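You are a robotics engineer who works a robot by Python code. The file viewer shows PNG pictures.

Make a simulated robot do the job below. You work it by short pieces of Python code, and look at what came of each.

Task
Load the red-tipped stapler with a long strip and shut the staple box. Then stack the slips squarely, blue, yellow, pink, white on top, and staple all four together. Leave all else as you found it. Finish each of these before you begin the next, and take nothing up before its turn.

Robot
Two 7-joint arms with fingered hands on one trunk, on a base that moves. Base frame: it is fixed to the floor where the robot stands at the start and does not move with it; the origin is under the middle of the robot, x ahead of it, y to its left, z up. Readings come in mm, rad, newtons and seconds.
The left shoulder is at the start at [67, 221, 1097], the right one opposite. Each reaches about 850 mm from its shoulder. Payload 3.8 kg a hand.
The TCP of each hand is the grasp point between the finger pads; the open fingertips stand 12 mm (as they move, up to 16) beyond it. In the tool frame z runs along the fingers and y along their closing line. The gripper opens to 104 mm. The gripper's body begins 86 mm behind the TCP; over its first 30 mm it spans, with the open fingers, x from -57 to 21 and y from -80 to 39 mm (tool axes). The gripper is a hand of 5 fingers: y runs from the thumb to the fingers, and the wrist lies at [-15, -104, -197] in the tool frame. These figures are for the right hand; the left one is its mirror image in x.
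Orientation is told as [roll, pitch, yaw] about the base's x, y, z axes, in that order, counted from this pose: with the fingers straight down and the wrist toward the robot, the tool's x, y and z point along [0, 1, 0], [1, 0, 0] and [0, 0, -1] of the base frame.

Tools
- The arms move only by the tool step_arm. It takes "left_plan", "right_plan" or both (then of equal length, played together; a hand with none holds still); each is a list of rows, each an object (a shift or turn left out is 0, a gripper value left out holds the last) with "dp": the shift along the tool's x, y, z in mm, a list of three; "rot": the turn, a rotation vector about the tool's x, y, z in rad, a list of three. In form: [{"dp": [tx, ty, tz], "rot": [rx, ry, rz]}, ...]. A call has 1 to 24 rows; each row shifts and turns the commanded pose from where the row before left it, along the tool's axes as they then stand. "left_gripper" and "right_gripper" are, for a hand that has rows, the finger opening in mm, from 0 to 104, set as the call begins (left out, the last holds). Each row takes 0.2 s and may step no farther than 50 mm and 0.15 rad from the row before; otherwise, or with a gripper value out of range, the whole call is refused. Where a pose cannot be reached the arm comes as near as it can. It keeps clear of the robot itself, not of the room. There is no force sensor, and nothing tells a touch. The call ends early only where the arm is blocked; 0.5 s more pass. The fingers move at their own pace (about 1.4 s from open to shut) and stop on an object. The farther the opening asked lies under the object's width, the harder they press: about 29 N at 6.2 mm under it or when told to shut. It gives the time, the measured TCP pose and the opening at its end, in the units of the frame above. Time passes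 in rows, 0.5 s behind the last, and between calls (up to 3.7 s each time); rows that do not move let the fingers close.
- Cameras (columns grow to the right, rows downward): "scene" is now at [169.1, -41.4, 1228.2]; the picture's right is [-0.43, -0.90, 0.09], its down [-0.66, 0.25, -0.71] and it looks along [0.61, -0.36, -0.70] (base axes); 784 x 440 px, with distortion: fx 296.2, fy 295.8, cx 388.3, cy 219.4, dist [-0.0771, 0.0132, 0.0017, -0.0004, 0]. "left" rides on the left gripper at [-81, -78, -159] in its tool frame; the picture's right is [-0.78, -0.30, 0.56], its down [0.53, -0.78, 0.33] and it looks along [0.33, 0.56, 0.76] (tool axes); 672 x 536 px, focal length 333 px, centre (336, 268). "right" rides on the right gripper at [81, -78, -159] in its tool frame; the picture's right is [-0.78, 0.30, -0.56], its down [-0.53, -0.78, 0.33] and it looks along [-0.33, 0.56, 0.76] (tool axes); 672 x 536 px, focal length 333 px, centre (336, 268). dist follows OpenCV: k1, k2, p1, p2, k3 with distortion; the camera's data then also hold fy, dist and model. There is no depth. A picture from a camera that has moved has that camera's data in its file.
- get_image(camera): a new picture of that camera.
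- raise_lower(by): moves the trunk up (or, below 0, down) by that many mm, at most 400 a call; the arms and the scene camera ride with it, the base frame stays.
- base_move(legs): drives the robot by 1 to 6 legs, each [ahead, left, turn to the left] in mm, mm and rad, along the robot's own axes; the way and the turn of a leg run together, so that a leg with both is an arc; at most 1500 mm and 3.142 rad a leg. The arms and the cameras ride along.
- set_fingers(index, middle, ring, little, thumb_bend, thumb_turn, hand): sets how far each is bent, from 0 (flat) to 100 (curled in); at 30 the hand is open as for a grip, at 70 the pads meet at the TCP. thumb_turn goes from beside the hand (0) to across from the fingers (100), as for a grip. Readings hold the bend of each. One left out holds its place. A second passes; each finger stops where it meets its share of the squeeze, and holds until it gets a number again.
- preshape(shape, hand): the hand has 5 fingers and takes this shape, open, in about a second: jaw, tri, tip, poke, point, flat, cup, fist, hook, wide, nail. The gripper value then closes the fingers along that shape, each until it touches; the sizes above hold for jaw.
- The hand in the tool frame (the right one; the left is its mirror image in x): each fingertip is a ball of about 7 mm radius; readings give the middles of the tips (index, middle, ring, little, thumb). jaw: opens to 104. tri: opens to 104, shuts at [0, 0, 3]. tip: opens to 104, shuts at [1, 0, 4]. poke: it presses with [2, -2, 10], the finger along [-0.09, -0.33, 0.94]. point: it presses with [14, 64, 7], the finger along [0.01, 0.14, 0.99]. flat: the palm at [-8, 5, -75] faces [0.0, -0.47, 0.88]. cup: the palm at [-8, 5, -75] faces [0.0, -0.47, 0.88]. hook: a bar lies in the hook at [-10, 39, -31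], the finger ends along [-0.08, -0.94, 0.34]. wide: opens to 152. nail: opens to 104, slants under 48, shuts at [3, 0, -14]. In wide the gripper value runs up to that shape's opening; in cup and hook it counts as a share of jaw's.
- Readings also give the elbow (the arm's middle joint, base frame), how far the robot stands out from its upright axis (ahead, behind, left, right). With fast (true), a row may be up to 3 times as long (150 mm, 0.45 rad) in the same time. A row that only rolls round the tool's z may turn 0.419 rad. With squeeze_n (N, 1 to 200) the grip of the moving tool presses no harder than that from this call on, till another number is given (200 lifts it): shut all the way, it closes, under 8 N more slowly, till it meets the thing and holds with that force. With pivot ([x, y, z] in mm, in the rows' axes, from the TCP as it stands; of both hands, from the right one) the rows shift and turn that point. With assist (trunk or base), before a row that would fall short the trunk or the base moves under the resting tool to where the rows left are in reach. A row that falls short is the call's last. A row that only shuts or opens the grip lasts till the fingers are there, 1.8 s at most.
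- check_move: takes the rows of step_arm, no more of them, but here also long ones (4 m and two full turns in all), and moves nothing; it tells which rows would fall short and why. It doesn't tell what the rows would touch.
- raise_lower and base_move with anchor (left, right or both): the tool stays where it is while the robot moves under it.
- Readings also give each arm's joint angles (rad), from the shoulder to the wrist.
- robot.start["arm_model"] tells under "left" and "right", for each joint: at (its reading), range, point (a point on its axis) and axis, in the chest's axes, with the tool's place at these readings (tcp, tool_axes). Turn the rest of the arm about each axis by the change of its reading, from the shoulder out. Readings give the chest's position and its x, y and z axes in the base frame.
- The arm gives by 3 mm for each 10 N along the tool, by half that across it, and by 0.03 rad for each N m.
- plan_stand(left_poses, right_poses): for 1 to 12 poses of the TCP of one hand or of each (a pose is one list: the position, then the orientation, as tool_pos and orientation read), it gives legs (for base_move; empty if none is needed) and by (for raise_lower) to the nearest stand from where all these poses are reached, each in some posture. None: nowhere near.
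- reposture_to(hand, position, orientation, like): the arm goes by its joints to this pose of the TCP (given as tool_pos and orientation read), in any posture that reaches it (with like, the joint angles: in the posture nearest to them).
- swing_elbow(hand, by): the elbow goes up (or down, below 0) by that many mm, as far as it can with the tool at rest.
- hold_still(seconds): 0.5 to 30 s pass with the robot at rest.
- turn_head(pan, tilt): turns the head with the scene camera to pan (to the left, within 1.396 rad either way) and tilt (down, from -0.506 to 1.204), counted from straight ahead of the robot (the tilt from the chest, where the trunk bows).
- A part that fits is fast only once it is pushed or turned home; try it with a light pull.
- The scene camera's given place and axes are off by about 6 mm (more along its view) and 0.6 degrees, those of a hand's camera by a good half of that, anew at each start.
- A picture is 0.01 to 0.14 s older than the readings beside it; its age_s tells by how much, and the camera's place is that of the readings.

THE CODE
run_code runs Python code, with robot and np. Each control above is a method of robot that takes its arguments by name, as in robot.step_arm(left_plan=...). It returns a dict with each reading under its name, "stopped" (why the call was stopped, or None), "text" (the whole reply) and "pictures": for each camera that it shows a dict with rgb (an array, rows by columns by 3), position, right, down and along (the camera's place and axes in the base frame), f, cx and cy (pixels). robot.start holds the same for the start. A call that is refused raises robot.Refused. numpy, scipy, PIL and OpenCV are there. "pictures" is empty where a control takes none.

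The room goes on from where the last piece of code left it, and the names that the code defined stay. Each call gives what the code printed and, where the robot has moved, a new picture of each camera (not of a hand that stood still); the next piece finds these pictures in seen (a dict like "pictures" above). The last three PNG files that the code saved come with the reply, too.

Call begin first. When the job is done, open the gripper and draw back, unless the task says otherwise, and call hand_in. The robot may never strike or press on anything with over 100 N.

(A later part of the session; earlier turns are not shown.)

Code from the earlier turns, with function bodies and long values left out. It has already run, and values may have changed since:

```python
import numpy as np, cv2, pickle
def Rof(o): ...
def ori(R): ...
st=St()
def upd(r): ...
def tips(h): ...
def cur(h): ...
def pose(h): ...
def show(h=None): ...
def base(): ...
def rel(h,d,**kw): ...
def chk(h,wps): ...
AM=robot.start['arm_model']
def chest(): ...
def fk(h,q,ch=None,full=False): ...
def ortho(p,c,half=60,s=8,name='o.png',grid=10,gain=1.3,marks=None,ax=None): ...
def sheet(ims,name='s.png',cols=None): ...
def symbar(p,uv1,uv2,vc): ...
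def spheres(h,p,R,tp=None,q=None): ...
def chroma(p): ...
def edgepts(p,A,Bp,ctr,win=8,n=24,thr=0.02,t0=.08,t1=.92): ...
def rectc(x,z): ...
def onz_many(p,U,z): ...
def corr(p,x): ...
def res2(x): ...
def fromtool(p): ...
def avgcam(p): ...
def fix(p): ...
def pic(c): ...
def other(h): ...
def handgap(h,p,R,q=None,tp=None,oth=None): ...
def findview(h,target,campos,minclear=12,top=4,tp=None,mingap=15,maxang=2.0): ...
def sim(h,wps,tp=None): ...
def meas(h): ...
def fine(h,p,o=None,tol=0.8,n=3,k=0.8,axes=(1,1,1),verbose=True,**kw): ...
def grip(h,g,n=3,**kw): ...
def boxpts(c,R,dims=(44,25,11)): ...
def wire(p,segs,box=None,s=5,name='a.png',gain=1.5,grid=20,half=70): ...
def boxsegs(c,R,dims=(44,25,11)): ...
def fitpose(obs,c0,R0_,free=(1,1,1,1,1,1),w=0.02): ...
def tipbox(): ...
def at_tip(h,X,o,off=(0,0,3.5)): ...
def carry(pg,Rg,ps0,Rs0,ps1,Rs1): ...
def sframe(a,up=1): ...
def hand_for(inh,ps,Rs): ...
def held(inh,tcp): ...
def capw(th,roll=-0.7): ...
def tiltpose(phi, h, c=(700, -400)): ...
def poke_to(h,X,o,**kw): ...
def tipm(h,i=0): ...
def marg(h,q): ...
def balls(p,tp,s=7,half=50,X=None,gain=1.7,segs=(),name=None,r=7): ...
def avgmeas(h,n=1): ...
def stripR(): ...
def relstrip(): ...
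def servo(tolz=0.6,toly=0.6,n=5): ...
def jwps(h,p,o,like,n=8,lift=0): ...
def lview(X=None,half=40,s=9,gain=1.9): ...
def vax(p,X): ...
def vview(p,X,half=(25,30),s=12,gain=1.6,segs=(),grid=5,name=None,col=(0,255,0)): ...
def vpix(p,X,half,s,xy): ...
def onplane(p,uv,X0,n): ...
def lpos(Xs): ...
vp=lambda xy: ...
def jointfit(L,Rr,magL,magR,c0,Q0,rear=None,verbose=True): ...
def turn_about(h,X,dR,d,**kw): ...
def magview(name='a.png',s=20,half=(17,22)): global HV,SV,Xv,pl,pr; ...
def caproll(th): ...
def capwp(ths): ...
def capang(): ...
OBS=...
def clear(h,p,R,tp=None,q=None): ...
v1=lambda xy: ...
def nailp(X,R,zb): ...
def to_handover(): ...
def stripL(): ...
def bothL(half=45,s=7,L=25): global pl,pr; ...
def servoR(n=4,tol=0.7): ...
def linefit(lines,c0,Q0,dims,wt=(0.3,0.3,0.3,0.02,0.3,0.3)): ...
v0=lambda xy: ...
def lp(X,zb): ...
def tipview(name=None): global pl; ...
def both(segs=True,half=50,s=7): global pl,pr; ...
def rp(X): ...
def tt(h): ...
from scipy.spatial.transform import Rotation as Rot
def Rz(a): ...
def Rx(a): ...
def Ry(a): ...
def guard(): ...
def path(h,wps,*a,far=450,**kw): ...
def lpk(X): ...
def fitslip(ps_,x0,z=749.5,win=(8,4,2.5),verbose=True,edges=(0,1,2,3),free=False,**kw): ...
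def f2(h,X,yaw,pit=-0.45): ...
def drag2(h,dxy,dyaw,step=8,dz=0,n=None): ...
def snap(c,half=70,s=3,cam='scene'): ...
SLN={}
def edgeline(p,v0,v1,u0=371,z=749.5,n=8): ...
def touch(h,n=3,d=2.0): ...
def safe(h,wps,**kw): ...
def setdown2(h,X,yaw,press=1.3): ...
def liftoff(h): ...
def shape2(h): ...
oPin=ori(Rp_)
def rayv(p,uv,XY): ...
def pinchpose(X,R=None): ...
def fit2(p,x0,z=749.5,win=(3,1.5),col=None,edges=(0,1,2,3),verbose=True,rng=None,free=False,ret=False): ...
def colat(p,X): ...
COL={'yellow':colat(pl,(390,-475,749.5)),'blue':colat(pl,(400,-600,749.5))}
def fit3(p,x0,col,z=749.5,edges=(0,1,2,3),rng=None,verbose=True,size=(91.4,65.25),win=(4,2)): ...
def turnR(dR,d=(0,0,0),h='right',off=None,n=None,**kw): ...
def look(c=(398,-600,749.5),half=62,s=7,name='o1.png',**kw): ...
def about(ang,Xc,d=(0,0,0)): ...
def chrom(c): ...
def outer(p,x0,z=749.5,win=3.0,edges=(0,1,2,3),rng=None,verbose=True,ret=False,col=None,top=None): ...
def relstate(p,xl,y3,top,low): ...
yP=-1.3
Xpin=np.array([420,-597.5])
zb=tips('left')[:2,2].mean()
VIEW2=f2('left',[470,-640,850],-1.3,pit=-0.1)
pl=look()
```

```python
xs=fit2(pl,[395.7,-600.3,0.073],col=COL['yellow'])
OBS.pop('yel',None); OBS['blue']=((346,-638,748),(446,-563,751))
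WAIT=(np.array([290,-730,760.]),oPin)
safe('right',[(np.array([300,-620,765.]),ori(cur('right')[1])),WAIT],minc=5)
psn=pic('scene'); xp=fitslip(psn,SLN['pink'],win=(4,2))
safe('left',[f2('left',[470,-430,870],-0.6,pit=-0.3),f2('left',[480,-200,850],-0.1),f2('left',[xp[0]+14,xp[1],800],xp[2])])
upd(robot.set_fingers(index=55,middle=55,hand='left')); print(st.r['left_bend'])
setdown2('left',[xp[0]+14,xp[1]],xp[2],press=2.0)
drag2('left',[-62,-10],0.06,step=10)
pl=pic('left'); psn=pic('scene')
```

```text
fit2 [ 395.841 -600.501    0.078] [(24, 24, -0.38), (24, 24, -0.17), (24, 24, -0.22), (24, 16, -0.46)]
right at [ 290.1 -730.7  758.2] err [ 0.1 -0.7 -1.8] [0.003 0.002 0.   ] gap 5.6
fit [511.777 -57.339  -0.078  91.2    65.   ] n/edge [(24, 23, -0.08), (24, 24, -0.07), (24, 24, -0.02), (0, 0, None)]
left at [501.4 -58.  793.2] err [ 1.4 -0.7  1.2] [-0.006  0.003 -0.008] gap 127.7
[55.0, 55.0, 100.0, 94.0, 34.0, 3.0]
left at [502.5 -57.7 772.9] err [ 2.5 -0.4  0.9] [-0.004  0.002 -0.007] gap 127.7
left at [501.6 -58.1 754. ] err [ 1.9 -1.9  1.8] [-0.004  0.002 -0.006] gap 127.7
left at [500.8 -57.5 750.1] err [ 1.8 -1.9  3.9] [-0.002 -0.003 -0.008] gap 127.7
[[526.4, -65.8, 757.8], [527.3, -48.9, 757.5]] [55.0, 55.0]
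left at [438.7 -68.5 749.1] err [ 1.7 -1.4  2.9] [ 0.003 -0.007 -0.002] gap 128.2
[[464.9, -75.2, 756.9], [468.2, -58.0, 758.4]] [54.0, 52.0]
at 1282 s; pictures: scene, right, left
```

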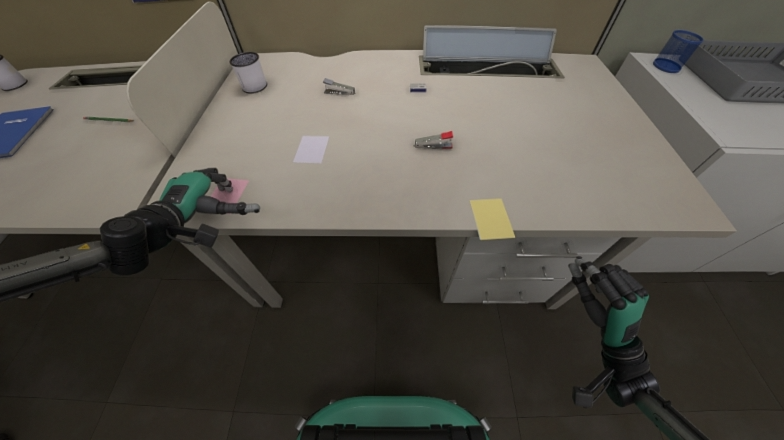

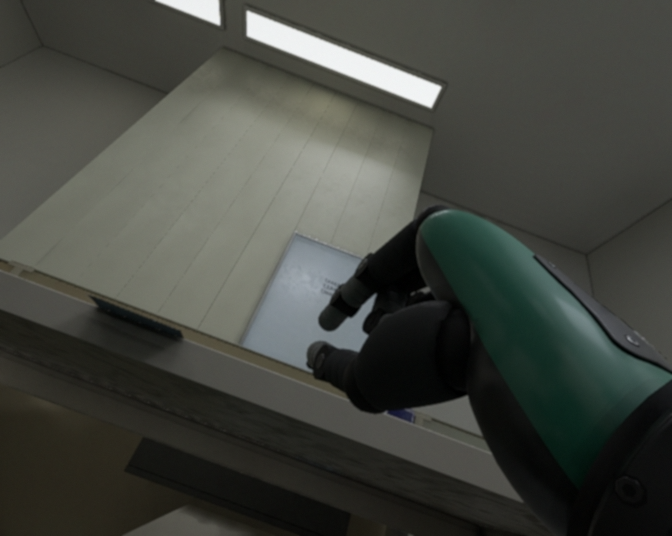

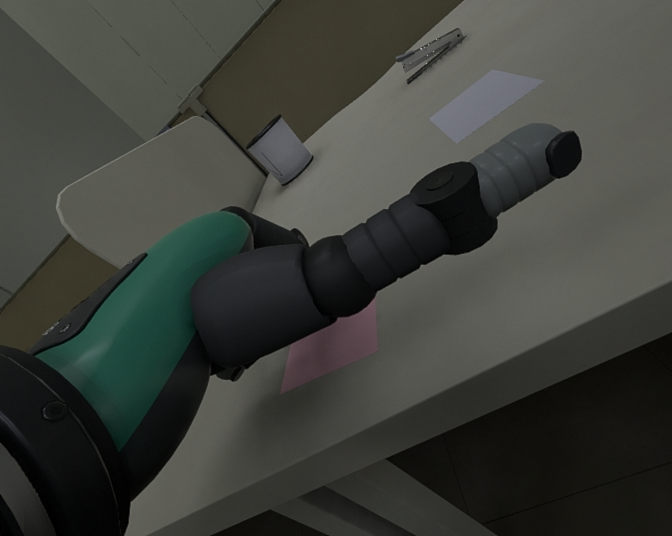

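```python
COL['pink']=colat(pl,(415,-68,749.5)); print(COL['pink'])
xp=fit2(pl,[450,-67.5,-0.02],col=COL['pink'],win=(6,3,1.5))
drag2('left',[0,-200],0.0,step=12)
pl=pic('left'); xp=fit2(pl,[xp[0],xp[1]-200,xp[2]],col=COL['pink'],win=(8,3,1.5))
drag2('left',[-10,-473-xp[1]],0.06-xp[2],step=12)
pl=pic('left'); xp=fit2(pl,[xp[0]-10,-473,0.06],col=COL['pink'],win=(8,3,1.5))
ortho(pl,(430,-490,749.5),half=90,s=4,name='o1.png',grid=10)
```

```text
[77.816 60.408 66.122]
fit2 [ 455.498  -66.407 -113.224] [(0, 0, None), (10, 9, -0.08), (24, 24, 0.01), (9, 9, -0.03)]
left at [ 437.1 -268.   748.3] err [ 0.1 -0.9  2.1] [ 0.001 -0.006 -0.003] gap 128.3
[[463.3, -274.6, 756.1], [466.6, -257.5, 757.5]] [54.0, 52.0]
fit2 [ 452.865 -266.531 -113.224] [(0, 0, None), (10, 9, 0.09), (24, 24, -0.0), (9, 9, 0.12)]
STOPPED: stopped in row 15 (left hand): the arm was blocked; the commanded pose is now the measured one
left [ 411.7 -186.3  751.4] [ 0.542 -0.233 -3.051] gap 130.7 fingers q [ 1.57  0.28 -2.4   0.3   2.88 -2.04  3.04] elb [ 241. -129. 1015.]
[[386.0, -190.4, 757.1], [382.2, -202.5, 760.7]] [57.0, 51.0]
fit2: too few points
at 1330 s; pictures: scene, right, left, o1.png
```

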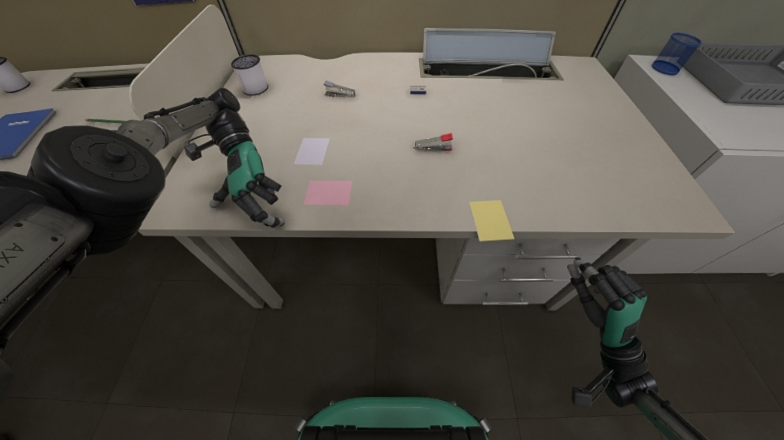

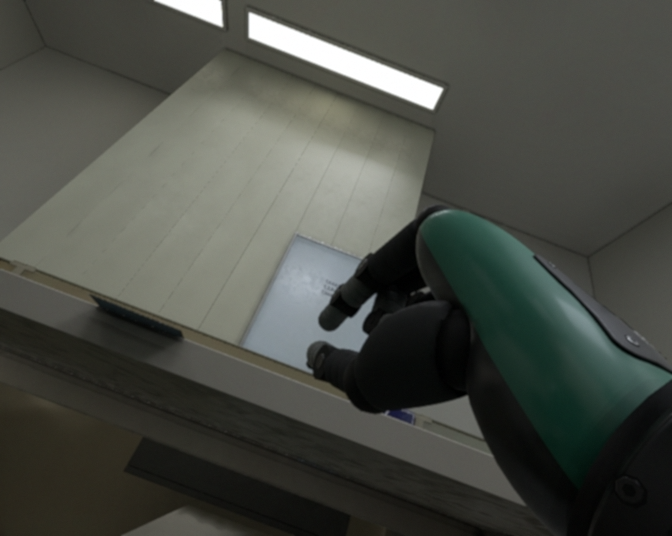

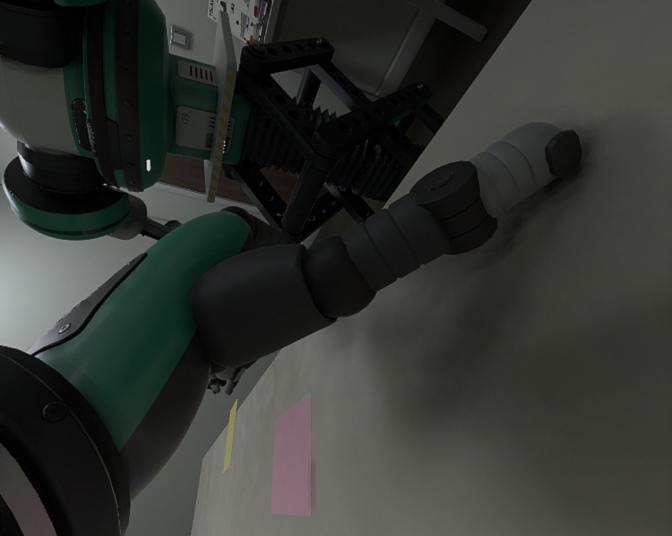

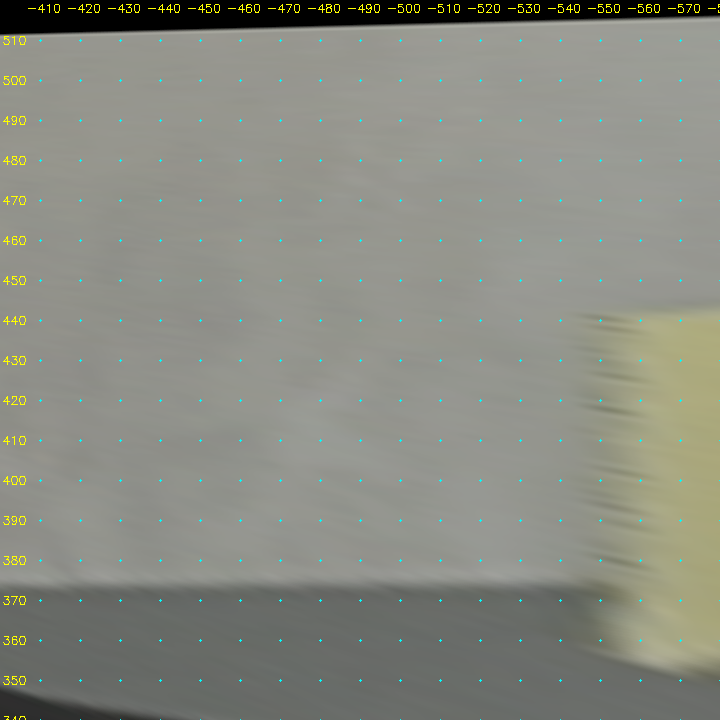

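```python
st.cmd={}
print(st.r['text'][:700])
print(tips('left').round(1))
def wrap(a,per=np.pi): return (a+per/2)%per-per/2
_drag2=drag2
def drag2(h,dxy,dyaw,**kw):
    assert abs(dyaw)<=0.9 and np.linalg.norm(dxy)<300,'drag too large'
    _drag2(h,dxy,dyaw,**kw)
    assert not st.r['stopped'],st.r['stopped']
_fit2=fit2
def fit2(p,x0,**kw):
    x=_fit2(p,x0,**kw)
    if not isinstance(x,tuple):
        x[2]=x0[2]+wrap(x[2]-x0[2])
        assert abs(x[2]-x0[2])<0.25 and np.linalg.norm(x[:2]-np.array(x0[:2]))<15,'fit ran away'
    return x
_path1=path
def path(h,wps,*a,**kw):
    R_=cur(h)[1]; tot=0
    for w_ in wps:
        if w_[1] is not None:
            Rn_=Rof(w_[1]); tot+=np.linalg.norm(Rot.from_matrix(Rn_@R_.T).as_rotvec()); R_=Rn_
    assert tot<3.3,'too much turning'
    return _path1(h,wps,*a,**kw)
p_,R_=pose('left')
for d in ([0,0,20],[0,0,50],[-10,0,50],[-30,0,80]):
    print(d,chk('left',[(p_+d,ori(R_))])[:260])
```

```text
time: 1329.9
left_tool_pos: [447.8, -60.8, 751.4]
left_orientation: [0.542, -0.233, -2.761]
left_finger_gap: 130.7
left_shape: fingers
left_bend: [57.0, 51.0, 100.0, 94.0, 34.0, 3.0]
left_fingertips: [[1.2, 26.6, 1.3], [12.5, 32.2, 5.3], [23.8, -8.3, -63.5], [29.1, -16.3, -56.0], [-107.9, -26.4, -80.1]]
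left_joint angles: [1.566, 0.279, -2.402, 0.304, 2.883, -2.044, 3.035]
left_elbow: [267.6, -54.6, 1015.0]
right_tool_pos: [487.2, -614.9, 759.0]
right_orientation: [-1.386, -1.569, 2.074]
right_finger_gap: 5.6
right_shape: tip
right_bend: [66.0, 93.0, 95.0, 96.0, 67.0, 100.0]
right_fingertips: [[1.4, 10.9, 3.9], [-9.9, -3.4, -47.0], [-24.1, -7.7, -55.2], [-36.8, -7.9, -62.3], [0.3, -11.4, 3.4
[[ 386.  -190.4  757.1]
 [ 382.2 -202.5  760.7]
 [ 434.  -171.9  814.4]
 [ 441.6 -179.6  808.9]
 [ 428.2  -50.5  757.9]]
[0, 0, 20] left hand would fall short: row 1 (row 1: joint 5, 6, 7 at its end (1 is at the shoulder); short by 20.0 mm and 0.0 rad; another posture of the arm reaches the last pose; with assist the robot looks for a place from which the rows are in reach)
left fingertips
[0, 0, 50] left hand would fall short: row 1 (row 1: joint 5, 6, 7 at its end (1 is at the shoulder); short by 51.0 mm and 0.0 rad; another posture of the arm reaches the last pose; with assist the robot looks for a place from which the rows are in reach)
left fingertips
[-10, 0, 50] left hand would fall short: row 1 (row 1: joint 5, 6, 7 at its end (1 is at the shoulder); short by 51.0 mm and 0.0 rad; another posture of the arm reaches the last pose; with assist the robot looks for a place from which the rows are in reach)
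left fingertips
[-30, 0, 80] left hand would fall short: row 1 (row 1: joint 5, 6, 7 at its end (1 is at the shoulder); short by 86.0 mm and 0.0 rad; another posture of the arm reaches the last pose; with assist the robot looks for a place from which the rows are in reach)
left fingertips
at 1330 s; pictures: scene
```

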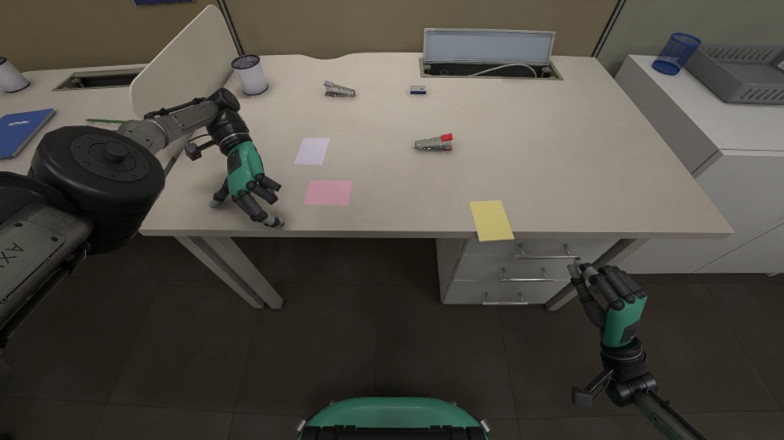

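```python
cz0=st.r['chest position'][2]
upd(robot.raise_lower(by=140)); st.cmd={}
print(st.r['stopped'], cz0, st.r['chest position']); show(); print(tips('left').round(1))
```

```text
None 1104.2 [49.9, -418.7, 1104.5]
left [ 412.2 -186.1  751.4] [ 0.545 -0.233 -3.053] gap 130.6 fingers q [ 1.57  0.28 -2.4   0.3   2.88 -2.04  3.03] elb [ 243. -127. 1013.]
right [ 291.2 -728.7  758.7] [-1.094 -1.569  1.491] gap 5.6 tip q [-0.33  0.71 -0.18  1.47  0.42  1.39  0.23] elb [-120. -822.  888.]
[[ 386.4 -190.1  757.1]
 [ 382.6 -202.3  760.7]
 [ 434.4 -171.5  814.3]
 [ 442.1 -179.3  808.9]
 [ 428.8  -50.3  757.5]]
at 1331 s; pictures: scene, right
```

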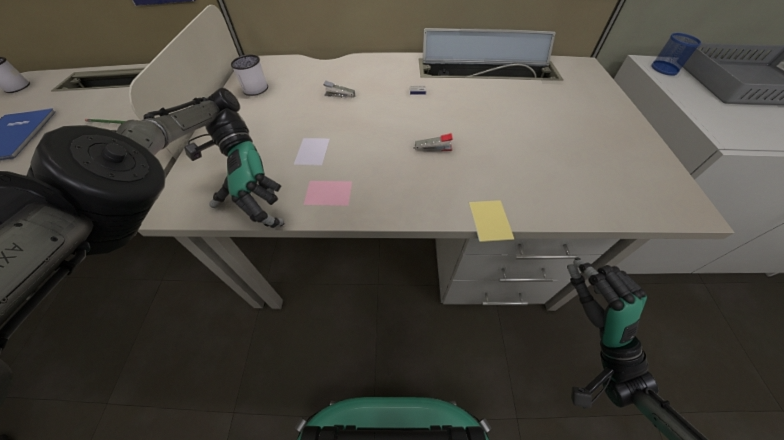

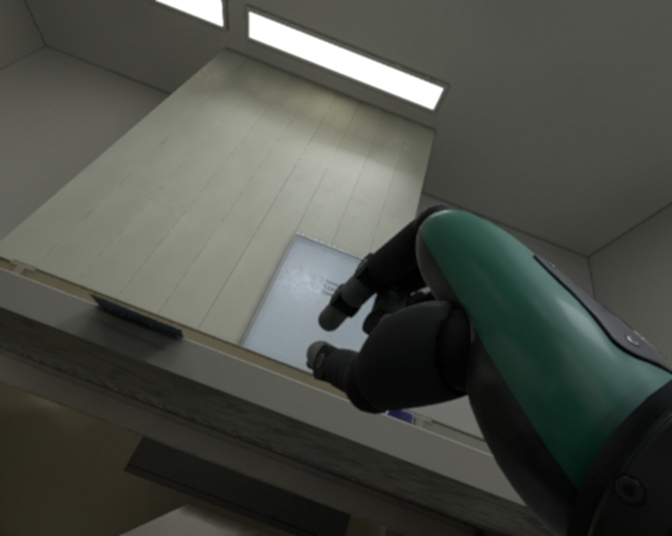

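```python
print(st.r['text'][-600:])
q0=np.array(st.r['left_joint angles']); p0m,R0m=pose('left'); TT=tt('left')
pf,Rf=fk('left',q0)[:2]
def relpose(q):
    p,R=fk('left',q)[:2]; return p0m+(p-pf), R@Rf.T@R0m
for j in range(7):
    q=q0.copy(); q[j]+=0.05; p,R=relpose(q); print(j+1,(p-p0m).round(1),((p+TT@R.T)[[0,1,4],2]-tips('left')[[0,1,4],2]).round(1))
print(AM['left']['range'])
```

```text
inger_gap: 5.6
right_shape: tip
right_bend: [66.0, 93.0, 95.0, 96.0, 67.0, 100.0]
right_fingertips: [[1.4, 10.9, 3.9], [-9.9, -3.4, -47.0], [-24.1, -7.7, -55.2], [-36.8, -7.9, -62.3], [0.3, -11.4, 3.4]]
right_joint angles: [-0.326, 0.712, -0.176, 1.468, 0.422, 1.391, 0.232]
right_elbow: [120.5, -821.9, 887.7]
trunk travel left (down, up): [-177.0, 279.0]
robot x, y, heading: [20.4, -425.2, 0.297]
stands out: [706.0, 358.0, 381.0, 476.0]
chest position: [49.9, -418.7, 1104.5]
chest axes: [[0.9375, 0.2855, -0.1988], [-0.2913, 0.9566, 0.0003], [0.1902, 0.0576, 0.98]]
head pan, tilt: [0.002, 0.75]
1 [16.6  0.1 22.7] [21.4 21.2 23.6]
2 [-1.  25.3  0.2] [0.1 0.  1.6]
3 [  4.8 -11.6   6.3] [6.1 6.6 0.1]
4 [-11.3  -9.7  -4.8] [-3.9 -3.5 -7.8]
5 [ 2.8 -9.4  4.3] [ 4.4  4.9 -1.8]
6 [ 8.7 -0.7 -6.9] [-8.1 -8.4 -4.5]
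7 [-0.9  1.7 -0.3] [ 0.1 -0.2  4.1]
[[-1.15192, 2.96706], [-0.40143, 2.56563], [-2.56563, 2.56563], [0.03491, 2.51327], [-2.86234, 2.86234], [-2.00713, 2.00713], [-3.00197, 3.00197]]
at 1331 s; pictures: none, as the robot has not moved
```

```python
dq=np.array([0.30,0,0.03,0.10,-0.12,0.15,-0.15])
W_=[]
for t in np.linspace(0,1,7)[1:]:
    p,R=relpose(q0+t*dq); W_.append((p,ori(R))); print(p.round(),(p+TT@R.T)[[0,1,4],2].round(1))
tx=chk('left',W_); print(tx[:300])
if tx.startswith('every'):
    path('left',W_); show()
```

```text
[ 430. -188.  768.] [771.9 775.3 775.1]
[ 446. -190.  786.] [787.7 790.8 794. ]
[ 462. -192.  804.] [804.4 807.1 814.2]
[ 478. -194.  824.] [822.1 824.4 835.6]
[ 493. -196.  844.] [840.6 842.5 858.2]
[ 506. -198.  866.] [860.1 861.5 882.1]
left hand would fall short: row 1, 2, 3, 4, 5, 6 (row 1: joint 5, 6, 7 at its end (1 is at the shoulder); short by 24.0 mm and 0.07 rad; another posture of the arm reaches the last pose; with assist the robot looks for a place from which the rows are in reach)
left fingertips at the last pose, as no
at 1331 s; pictures: scene
```

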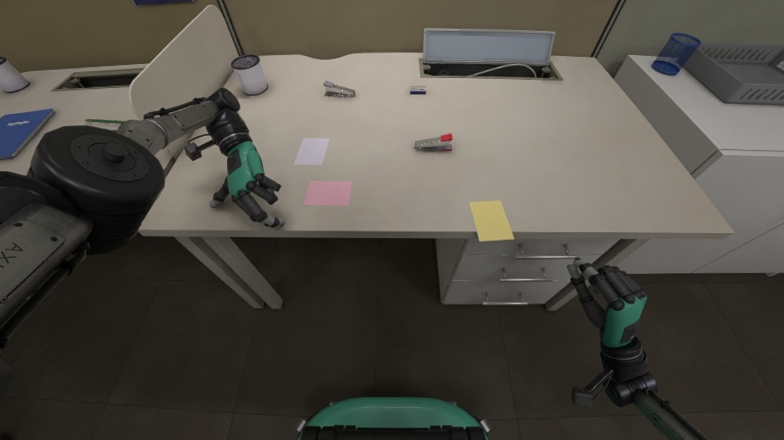

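```python
import re
def tryq(dq):
    p,R=relpose(q0+np.array(dq)); tx=chk('left',[(p,ori(R))]); m=re.search(r'\((row.*?);\s*short by ([\d.]+) mm and ([\d.]+)',tx)
    print(dq,(p-p0m).round(),((p+TT@R.T)[[0,1,4],2]).round(), tx[:20] if m is None else m.groups())
for dq in ([0.05,0,0,0,-0.1,0.1,-0.1],[0.1,0,0,0,-0.2,0.2,-0.2],[0.1,0,0,0.2,-0.1,0.1,-0.1],[0.05,0,0,0,-0.03,0.05,-0.04],[0.02,0,0,0,0,0,-0.3],[0.2,0,0.1,0.3,-0.3,0.3,-0.4],[0.05,0,0,0,0,0,0]):
    tryq(dq)
print(chk('left',[(p0m+[0,0,0.5],ori(R0m))])[:300])
```

```text
[0.05, 0, 0, 0, -0.1, 0.1, -0.1] [32. 15.  3.] [755. 758. 771.] every row is in reac
[0.1, 0, 0, 0, -0.2, 0.2, -0.2] [65. 33. 12.] [759. 760. 791.] every row is in reac
[0.1, 0, 0, 0.2, -0.1, 0.1, -0.1] [  1. -25.   4.] [759. 762. 761.] every row is in reac
[0.05, 0, 0, 0, -0.03, 0.05, -0.04] [25.  4. 14.] [768. 771. 775.] ('row 1: joint 5, 6, 7 at its end (1 is at the shoulder)', '29.0', '0.105')
[0.02, 0, 0, 0, 0, 0, -0.3] [ 11. -10.  13.] [766. 771. 747.] every row is in reac
[0.2, 0, 0.1, 0.3, -0.3, 0.3, -0.4] [ 54. -50.  22.] [767. 769. 784.] every row is in reac
[0.05, 0, 0, 0, 0, 0, 0] [17.  0. 23.] [779. 782. 781.] ('row 1: joint 5, 6, 7 at its end (1 is at the shoulder)', '28.0', '0.052')
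every row is in reach
left fingertips at the last pose, as now bent (base frame): [[425.0, -72.0, 755.0], [426.0, -84.0, 759.0], [466.0, -41.0, 812.0], [476.0, -45.0, 807.0], [426.0, 74.0, 755.0]]
at 1331 s; pictures: scene
```

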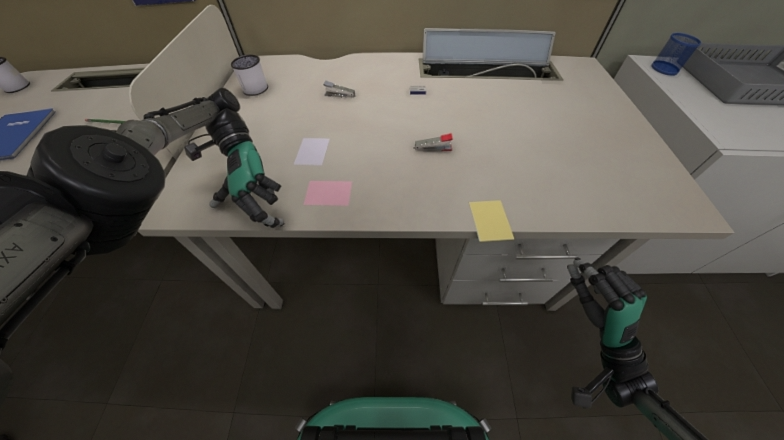

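```python
def rowfor(dq):
    p,R=relpose(q0+np.array(dq)); return {'dp':(R0m.T@(p-p0m)).tolist(),'rot':Rot.from_matrix(R0m.T@R).as_rotvec().tolist()},(p+TT@R.T)[[0,1,4],2]-tips('left')[[0,1,4],2],p
rng_=np.random.default_rng(0); cands=[]
for i in range(3000):
    dq=np.array([rng_.uniform(0.03,0.15),rng_.uniform(-0.05,0.05),rng_.uniform(0,0.1),rng_.uniform(0,0.15),rng_.uniform(-0.12,-0.06),rng_.uniform(0.08,0.13),rng_.uniform(-0.14,-0.08)])
    row,rise,p=rowfor(dq)
    if np.linalg.norm(row['dp'])<35 and np.linalg.norm(row['rot'])<0.14 and rise.min()>10: cands.append((np.linalg.norm((p-p0m)[:2])-rise.min(),dq,row,rise,p))
cands.sort(key=lambda c:c[0]); print(len(cands))
for c in cands[:8]:
    tx=robot.check_move(left_plan=[c[2]])['text']; print(c[1].round(2),c[3].round(),(c[4]-p0m).round(),tx[:60])
    if tx.startswith('every'):
        upd(robot.step_arm(left_plan=[c[2]])); st.cmd={}; print(st.r['stopped']); show(); print(tips('left').round(1)); break
```

```text
0
at 1331 s; pictures: none, as the robot has not moved
```

```python
cands=[]
for i in range(6000):
    dq=np.array([rng_.uniform(0.03,0.2),rng_.uniform(-0.1,0.1),rng_.uniform(-0.05,0.15),rng_.uniform(0,0.25),rng_.uniform(-0.12,-0.05),rng_.uniform(0.07,0.13),rng_.uniform(-0.14,-0.06)])
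    row,rise,p=rowfor(dq)
    if np.linalg.norm(row['dp'])<45 and np.linalg.norm(row['rot'])<0.25 and rise.min()>9: cands.append((np.linalg.norm(row['rot'])*200+np.linalg.norm((p-p0m)[:2])*0.5,dq,row,rise,p))
cands.sort(key=lambda c:c[0]); print(len(cands)); good=None
for c in cands[:25]:
    tx=robot.check_move(left_plan=[c[2]])['text']; print(c[1].round(2),c[3].round(),(c[4]-p0m).round(),round(np.linalg.norm(c[2]['rot']),3),tx[:40])
    if tx.startswith('every'): good=c; break
```

```text
404
[ 0.1   0.08  0.05  0.19 -0.11  0.07 -0.07] [10. 10. 10.] [ 1.  5. 12.] 0.118 every row is in reach
left fingertips at
at 1331 s; pictures: scene
```

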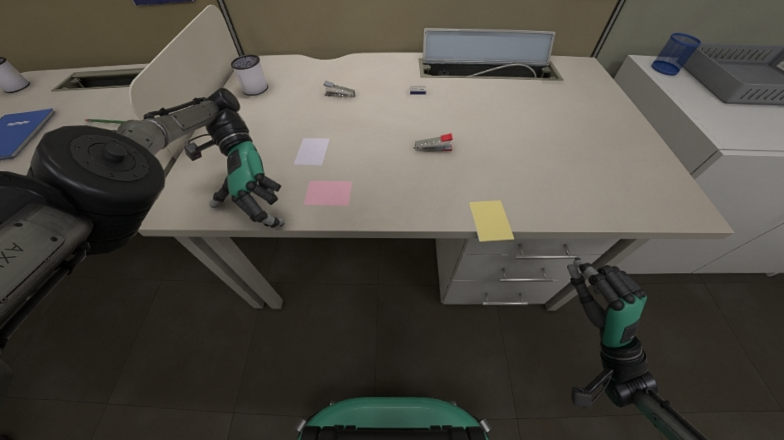

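```python
upd(robot.step_arm(left_plan=[good[2]])); st.cmd={}; print(st.r['stopped']); show(); print(tips('left').round(1)); print(tt('left'))
q0=np.array(st.r['left_joint angles']); p0m,R0m=pose('left'); TT=tt('left'); pf,Rf=fk('left',q0)[:2]
dq=np.array([0.30,0.05,0.1,0.35,-0.2,0.25,-0.3]); W_=[]
for t in np.linspace(0,1,7)[1:]:
    p,R=relpose(q0+t*dq); W_.append((p,ori(R))); print(p.round(),(p+TT@R.T)[[0,1,4],2].round(1))
print(chk('left',W_)[:200], sim('left',W_))
```

```text
None
left [ 413.8 -180.6  760.6] [ 0.568 -0.172  3.139] gap 130.0 fingers q [ 1.68  0.34 -2.43  0.49  2.84 -1.97  2.96] elb [ 242. -113. 1045.]
right [ 291.5 -728.7  758.5] [-0.83  -1.567  1.228] gap 5.6 tip q [-0.34  0.72 -0.17  1.49  0.43  1.38  0.23] elb [-121. -825.  888.]
[[ 387.7 -181.   764.2]
 [ 383.7 -193.9  767.9]
 [ 433.4 -166.5  824.5]
 [ 440.7 -175.   819.7]
 [ 443.8  -46.8  764.9]]
[[  -0.1   26.4    1.1]
 [  12.4   30.9    5.5]
 [  23.8   -8.3  -63.5]
 [  29.1  -16.3  -56. ]
 [-107.8  -28.5  -79.9]]
[ 424. -189.  772.] [773.6 777.4 774.9]
[ 434. -197.  784.] [784.  787.7 786.5]
[ 443. -207.  798.] [795.2 798.8 799.8]
[ 452. -216.  812.] [807.3 810.6 815. ]
[ 460. -226.  827.] [820.3 823.2 832. ]
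[ 467. -236.  843.] [834.1 836.6 850.9]
every row is in reach
left fingertips at the last pose, as now bent (base frame): [[490.0, -92.0, 834.0], [483.0, -103.0, 837.0], [505.0, -74.0, 907.0], [512.0, -83.0, 907.0], [555.0, 37.0, 850.0]] (0.0, 14.7, 494.4, array([ 2.  ,  0.38, -2.38,  0.85,  2.68, -1.7 ,  2.65]))
at 1332 s; pictures: scene, right, left
```

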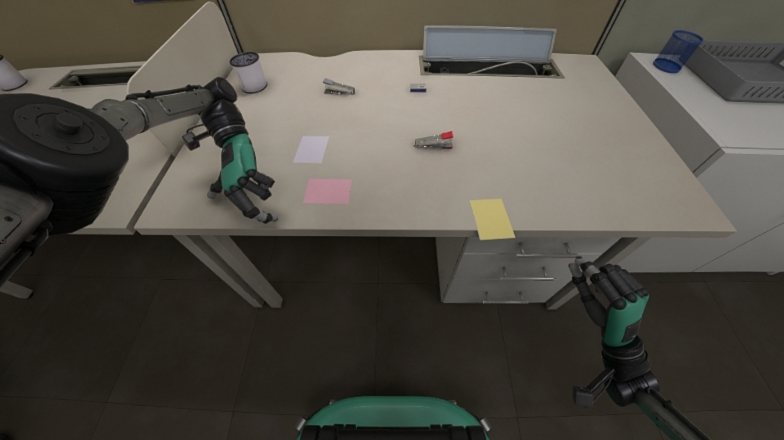

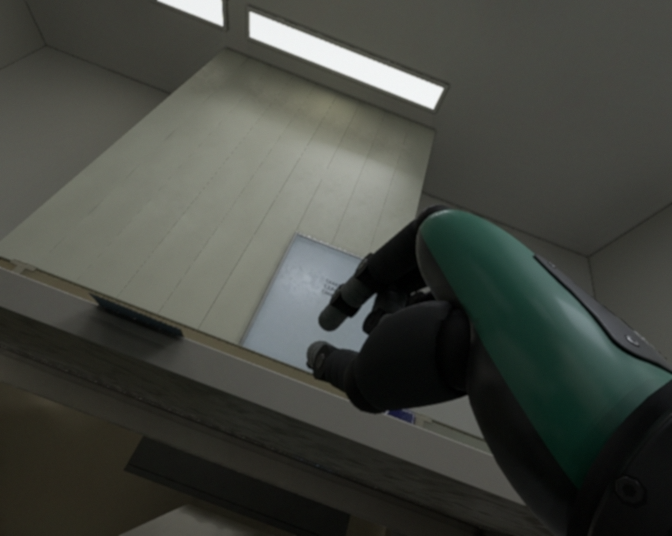

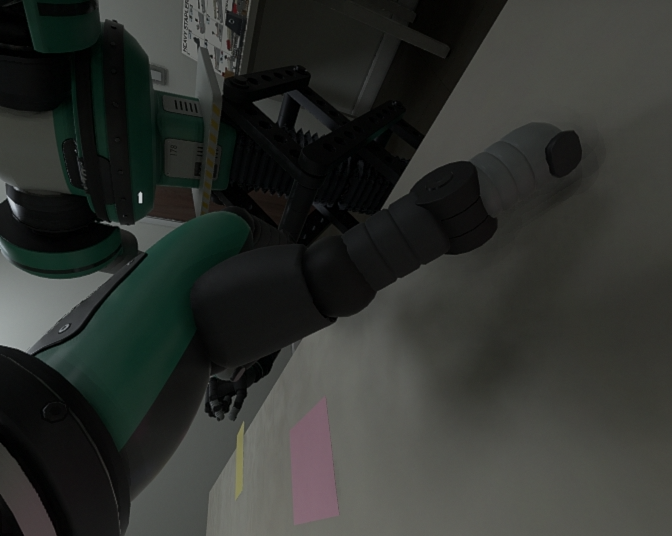

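```python
path('left',W_); show()
likeL=[0.9,0.5,-1.0,1.8,0.4,-1.3,0.8]
W2=jwps('left',np.array([470,-250,900.]),[0,-0.3,0],likeL,n=12,lift=40)
for w_ in W2: print(np.round(w_[0]),np.round(w_[1],2), round(clear('left',np.array(w_[0]),Rof(w_[1]),tp=tt('left')) if np.isscalar(clear('left',np.array(w_[0]),Rof(w_[1]),tp=tt('left'))) else clear('left',np.array(w_[0]),Rof(w_[1]),tp=tt('left'))[0]))
print(sim('left',W2)); print(chk('left',W2)[:300])
```

```text
left at [ 467.2 -236.1  844.7] err [0.3 0.4 1.7] [-0.002 -0.004 -0.005] gap 130.0
left [ 467.2 -236.1  844.7] [0.643 0.309 2.751] gap 130.0 fingers q [ 1.89  0.46 -2.08  0.85  2.43 -1.77  2.73] elb [ 242.  -85. 1110.]
right [ 289.8 -728.4  758.4] [-0.711 -1.569  1.108] gap 5.6 tip q [-0.33  0.72 -0.17  1.48  0.43  1.39  0.23] elb [-120. -822.  885.]
Traceback (most recent call last):
  File "code293", line 4, in <module>
    for w_ in W2: print(np.round(w_[0]),np.round(w_[1],2), round(clear('left',np.array(w_[0]),Rof(w_[1]),tp=tt('left')) if np.isscalar(clear('left',np.array(w_[0]),Rof(w_[1]),tp=tt('left'))) else clear('left',np.array(w_[0]),Rof(w_[1]),tp=tt('left'))[0]))
                                                                                                                                       ~~~~~^^^^^^^^^^^^^^^^^^^^^^^^^^^^^^^^^^^^^^^^^^^^^^^^^
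  File "code158", line 4, in clear
    S=spheres(h,np.array(p,float),R,tp,q)
ValueError: all the input arrays must have same number of dimensions, but the array at index 0 has 3 dimension(s) and the array at index 1 has 2 dimension(s)
at 1333 s; pictures: scene, right, left
```

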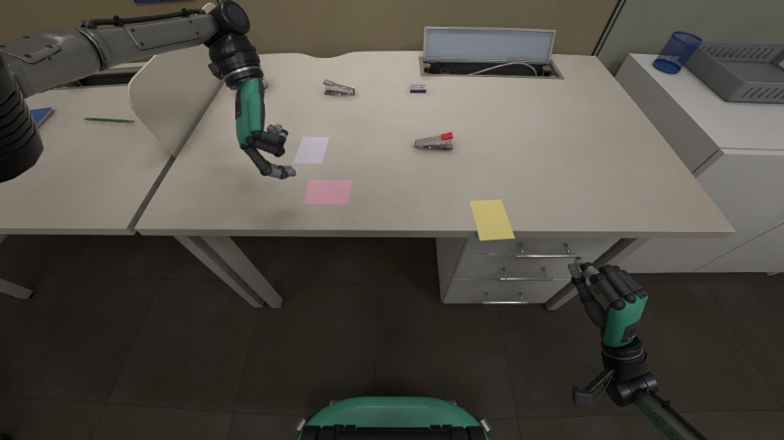

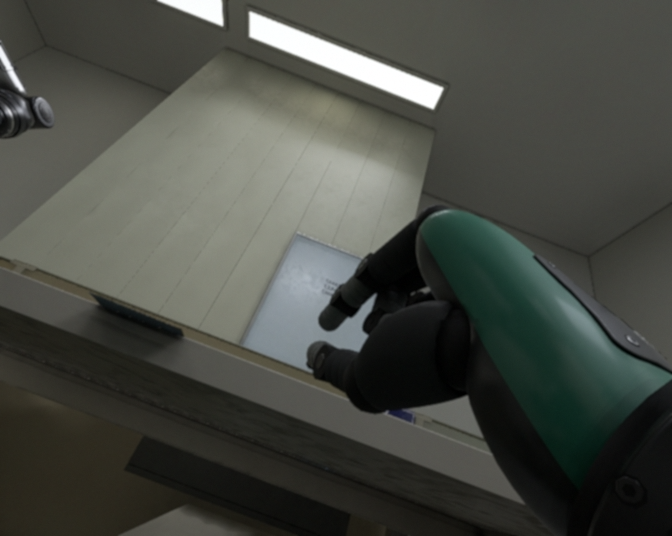

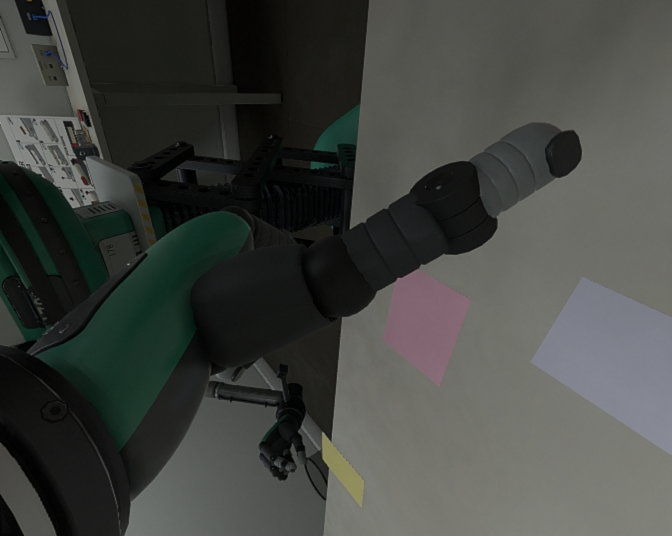

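```python
print(len(W2), type(W2), [type(x) for x in W2][:3])
if isinstance(W2,tuple): W2=W2[0]
for w_ in W2: print(np.round(w_[0]),np.round(w_[1],2))
print(sim('left',W2)); print(chk('left',W2)[:300])
```

```text
12 <class 'list'> [<class 'tuple'>, <class 'tuple'>, <class 'tuple'>]
[ 467. -238.  858.] [[-0.64 -0.76 -0.11]
 [-0.51  0.53 -0.67]
 [ 0.57 -0.37 -0.73]]
[ 467. -239.  872.] [[-0.78 -0.59 -0.22]
 [-0.32  0.66 -0.68]
 [ 0.55 -0.46 -0.7 ]]
[ 468. -240.  886.] [[-0.87 -0.39 -0.31]
 [-0.09  0.74 -0.67]
 [ 0.49 -0.55 -0.68]]
[ 468. -241.  897.] [[-0.91 -0.16 -0.38]
 [ 0.14  0.76 -0.63]
 [ 0.39 -0.63 -0.67]]
[ 468. -242.  905.] [[-0.9   0.09 -0.43]
 [ 0.35  0.73 -0.58]
 [ 0.26 -0.68 -0.69]]
[ 468. -243.  911.] [[-0.83  0.33 -0.44]
 [ 0.54  0.66 -0.52]
 [ 0.12 -0.68 -0.73]]
[ 469. -244.  915.] [[-0.72  0.55 -0.42]
 [ 0.69  0.56 -0.46]
 [-0.02 -0.62 -0.79]]
[ 469. -245.  916.] [[-0.57  0.74 -0.35]
 [ 0.81  0.44 -0.38]
 [-0.13 -0.5  -0.85]]
[ 469. -247.  914.] [[-0.4   0.88 -0.24]
 [ 0.9   0.33 -0.3 ]
 [-0.19 -0.34 -0.92]]
[ 469. -248.  910.] [[-0.24  0.97 -0.09]
 [ 0.95  0.21 -0.22]
 [-0.19 -0.13 -0.97]]
[ 470. -249.  906.] [[-0.09  0.99  0.1 ]
 [ 0.99  0.11 -0.12]
 [-0.13  0.09 -0.99]]
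[ 470. -250.  900.] [[ 0.    0.96  0.3 ]
 [ 1.    0.    0.  ]
 [ 0.    0.3  -0.96]]
(0.0, 79.6, 418.6, array([ 2.21,  0.94, -2.16,  2.14,  0.64, -1.01,  1.58]))
every row is in reach
left fingertips at the last pose, as now bent (base frame): [[546.0, -98.0, 907.0], [548.0, -85.0, 905.0], [490.0, -90.0, 958.0], [483.0, -87.0, 949.0], [504.0, -223.0, 969.0]]
at 1333 s; pictures: scene
```

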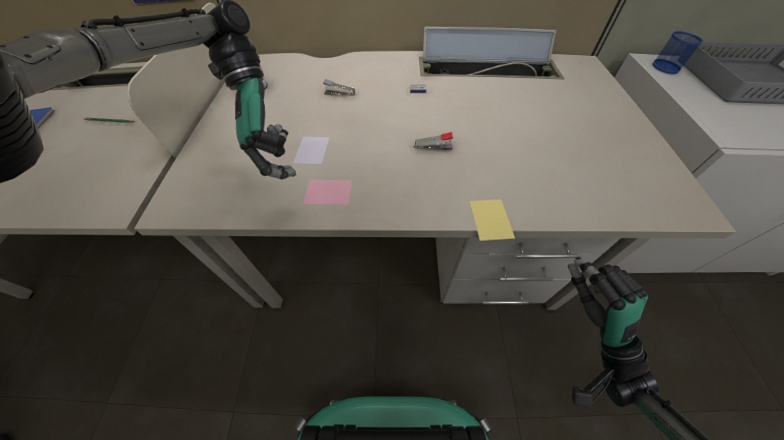

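```python
W2=[(w_[0],ori(w_[1])) for w_ in W2]
path('left',W2[:6]); path('left',W2[6:]); show()
if st.r['left_elbow'][2]>1060:
    upd(robot.swing_elbow(hand='left',by=-(st.r['left_elbow'][2]-1010))); st.cmd={}
safe('left',[(np.array([480,-200,850.]),[0,-0.1,0])]); show()
print(st.r['chest position'],base(),tt('left'))
pl=pic('left'); psn=pic('scene')
ortho(pl,(500,-270,749.5),half=150,s=2.8,name='o1.png',grid=20)
xs2=fitslip(psn,xs,win=(4,2))
```

```text
left at [ 469.1 -242.8  913. ] err [0.6 0.5 1.5] [-0.004 -0.002 -0.006] gap 130.0
left at [ 470.1 -250.   900.7] err [0.1 0.  0.7] [-0.001  0.    -0.004] gap 129.9
left [ 470.1 -250.   900.7] [-0.001 -0.3   -0.004] gap 129.9 fingers q [ 2.2   0.95 -2.16  2.14  0.63 -1.    1.58] elb [ 145.   30. 1160.]
right [ 290.  -728.4  758.4] [-0.623 -1.567  1.018] gap 5.6 tip q [-0.33  0.71 -0.18  1.47  0.42  1.39  0.23] elb [-120. -826.  888.]
left at [ 479.6 -197.6  850.9] err [-0.4  2.4  0.9] [ 0.    -0.004  0.001] gap 129.9
left [ 479.6 -197.6  850.9] [-0.    -0.104  0.001] gap 129.9 fingers q [ 1.26  1.04 -1.14  1.97  0.73 -1.17  0.97] elb [ 120.   44. 1021.]
right [ 289.8 -728.4  758.4] [-0.698 -1.567  1.096] gap 5.6 tip q [-0.34  0.72 -0.17  1.48  0.43  1.39  0.23] elb [-119. -824.  888.]
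[50.4, -418.0, 1100.9] (array([-102. , -413.3]), 0.007) [[  -0.1   26.4    1.1]
 [  12.4   30.9    5.5]
 [  23.8   -8.3  -63.5]
 [  29.1  -16.3  -56. ]
 [-108.3  -27.1  -80.5]]
fit [ 395.624 -601.235    0.073   91.2     65.   ] n/edge [(24, 24, -0.51), (24, 24, -0.0), (24, 24, -0.3), (21, 19, -0.03)]
at 1342 s; pictures: scene, left, o1.png
```

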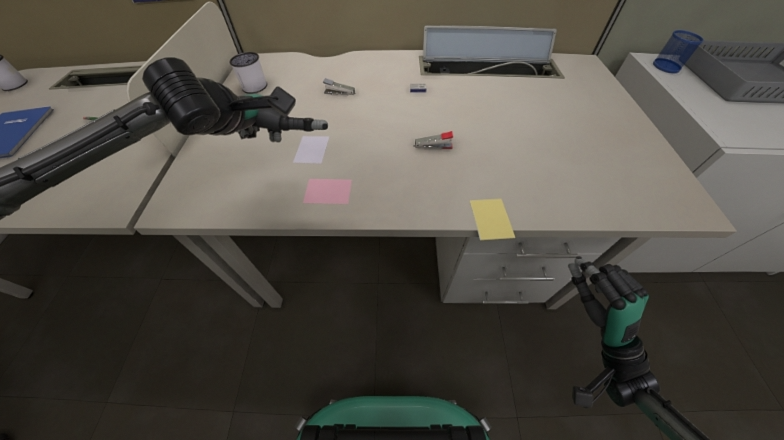

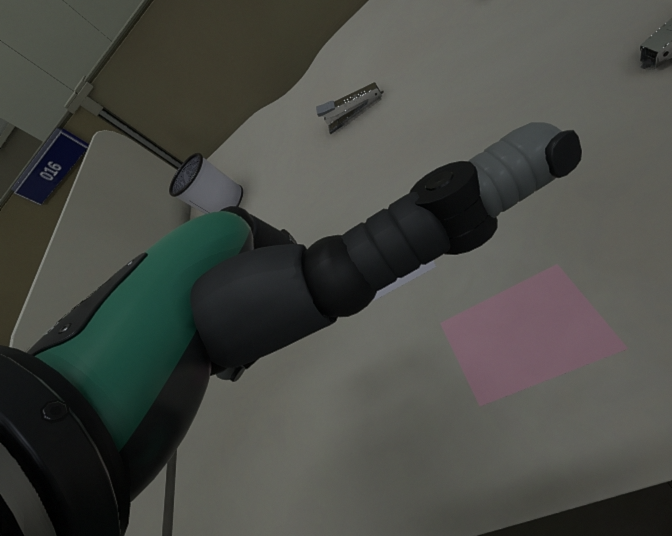

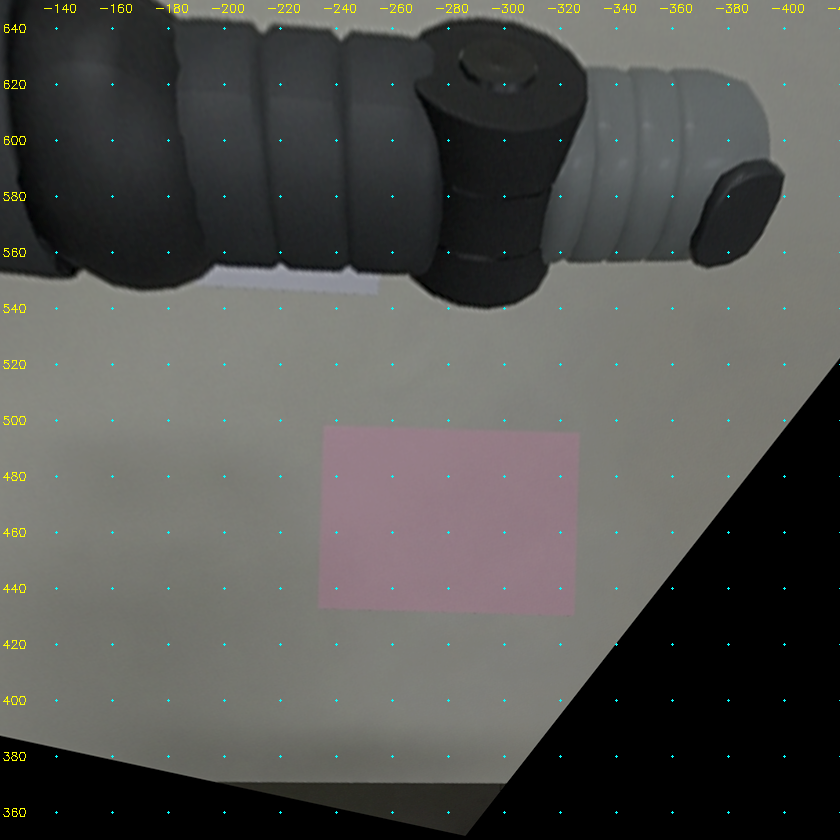

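```python
COL['pink']=colat(pl,(464,-280,749.5)); print(COL['pink'])
xp=fit2(pl,[464.3,-280,-1.6],col=COL['pink'])
shape2('left')
Xf=xp[:2]+12*np.array([np.cos(xp[2]),np.sin(xp[2])])
safe('left',[f2('left',[Xf[0],Xf[1],820],-1.3)])
setdown2('left',Xf,-1.3,press=2.0)
drag2('left',[0,-50],0.8,step=8)
drag2('left',[5,-50],0.7,step=8)
liftoff('left'); rel('left',[40,40,60],step=20)
pl=pic('left'); ortho(pl,(460,-380,749.5),half=110,s=3.5,name='o1.png',grid=20)
```

```text
[125.449  99.714 110.02 ]
fit2 [ 464.28  -280.119   -1.6  ] [(24, 24, -0.2), (24, 24, -0.19), (24, 24, -0.19), (24, 24, -0.16)]
left gap 59.7 idx [-6.2, 36.2, 3.9] thumb [-0.1, -37.8, 3.5] pos [ 481.1 -198.8  849.8]
[55.0, 55.0, 100.0, 97.0, 30.0, 1.0] [[-6.3, 27.4, 3.4], [11.3, 27.0, 4.7], [24.7, -9.1, -63.3], [31.2, -13.2, -61.0], [-108.1, -28.4, -79.3]]
left at [ 454.  -270.2  811.6] err [-1.1 -2.3 -0.4] [-0.008 -0.002  0.005] gap 128.2
left at [ 455.2 -268.9  771.9] err [ 0.1 -1.  -0.1] [-0.002 -0.003  0.005] gap 128.2
left at [ 456.4 -268.8  749.4] err [ 0.8 -1.3  1.9] [-0.005 -0.006  0.004] gap 128.2
[[457.4, -295.7, 758.4], [474.1, -290.6, 758.7]] [55.0, 55.0]
left at [ 440.8 -331.6  749.2] err [-0.1 -0.4  1.7] [-0.    -0.004  0.005] gap 127.9
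[[460.8, -349.6, 758.1], [468.8, -334.0, 758.5]] [55.0, 55.0]
left at [ 445.1 -398.4  749.3] err [0.5 0.4 1.8] [-0.004 -0.006  0.007] gap 128.0
[[471.9, -399.1, 758.3], [470.0, -382.1, 757.9]] [55.0, 53.0]
left at [ 445.3 -400.1  764.9] err [ 0.7 -1.3  0.9] [-0.004 -0.001  0.004] gap 127.9
left at [ 484.8 -359.2  824.1] err [ 0.2 -0.4  0.1] [-0.004 -0.001  0.004] gap 127.9
at 1368 s; pictures: scene, left, o1.png
```

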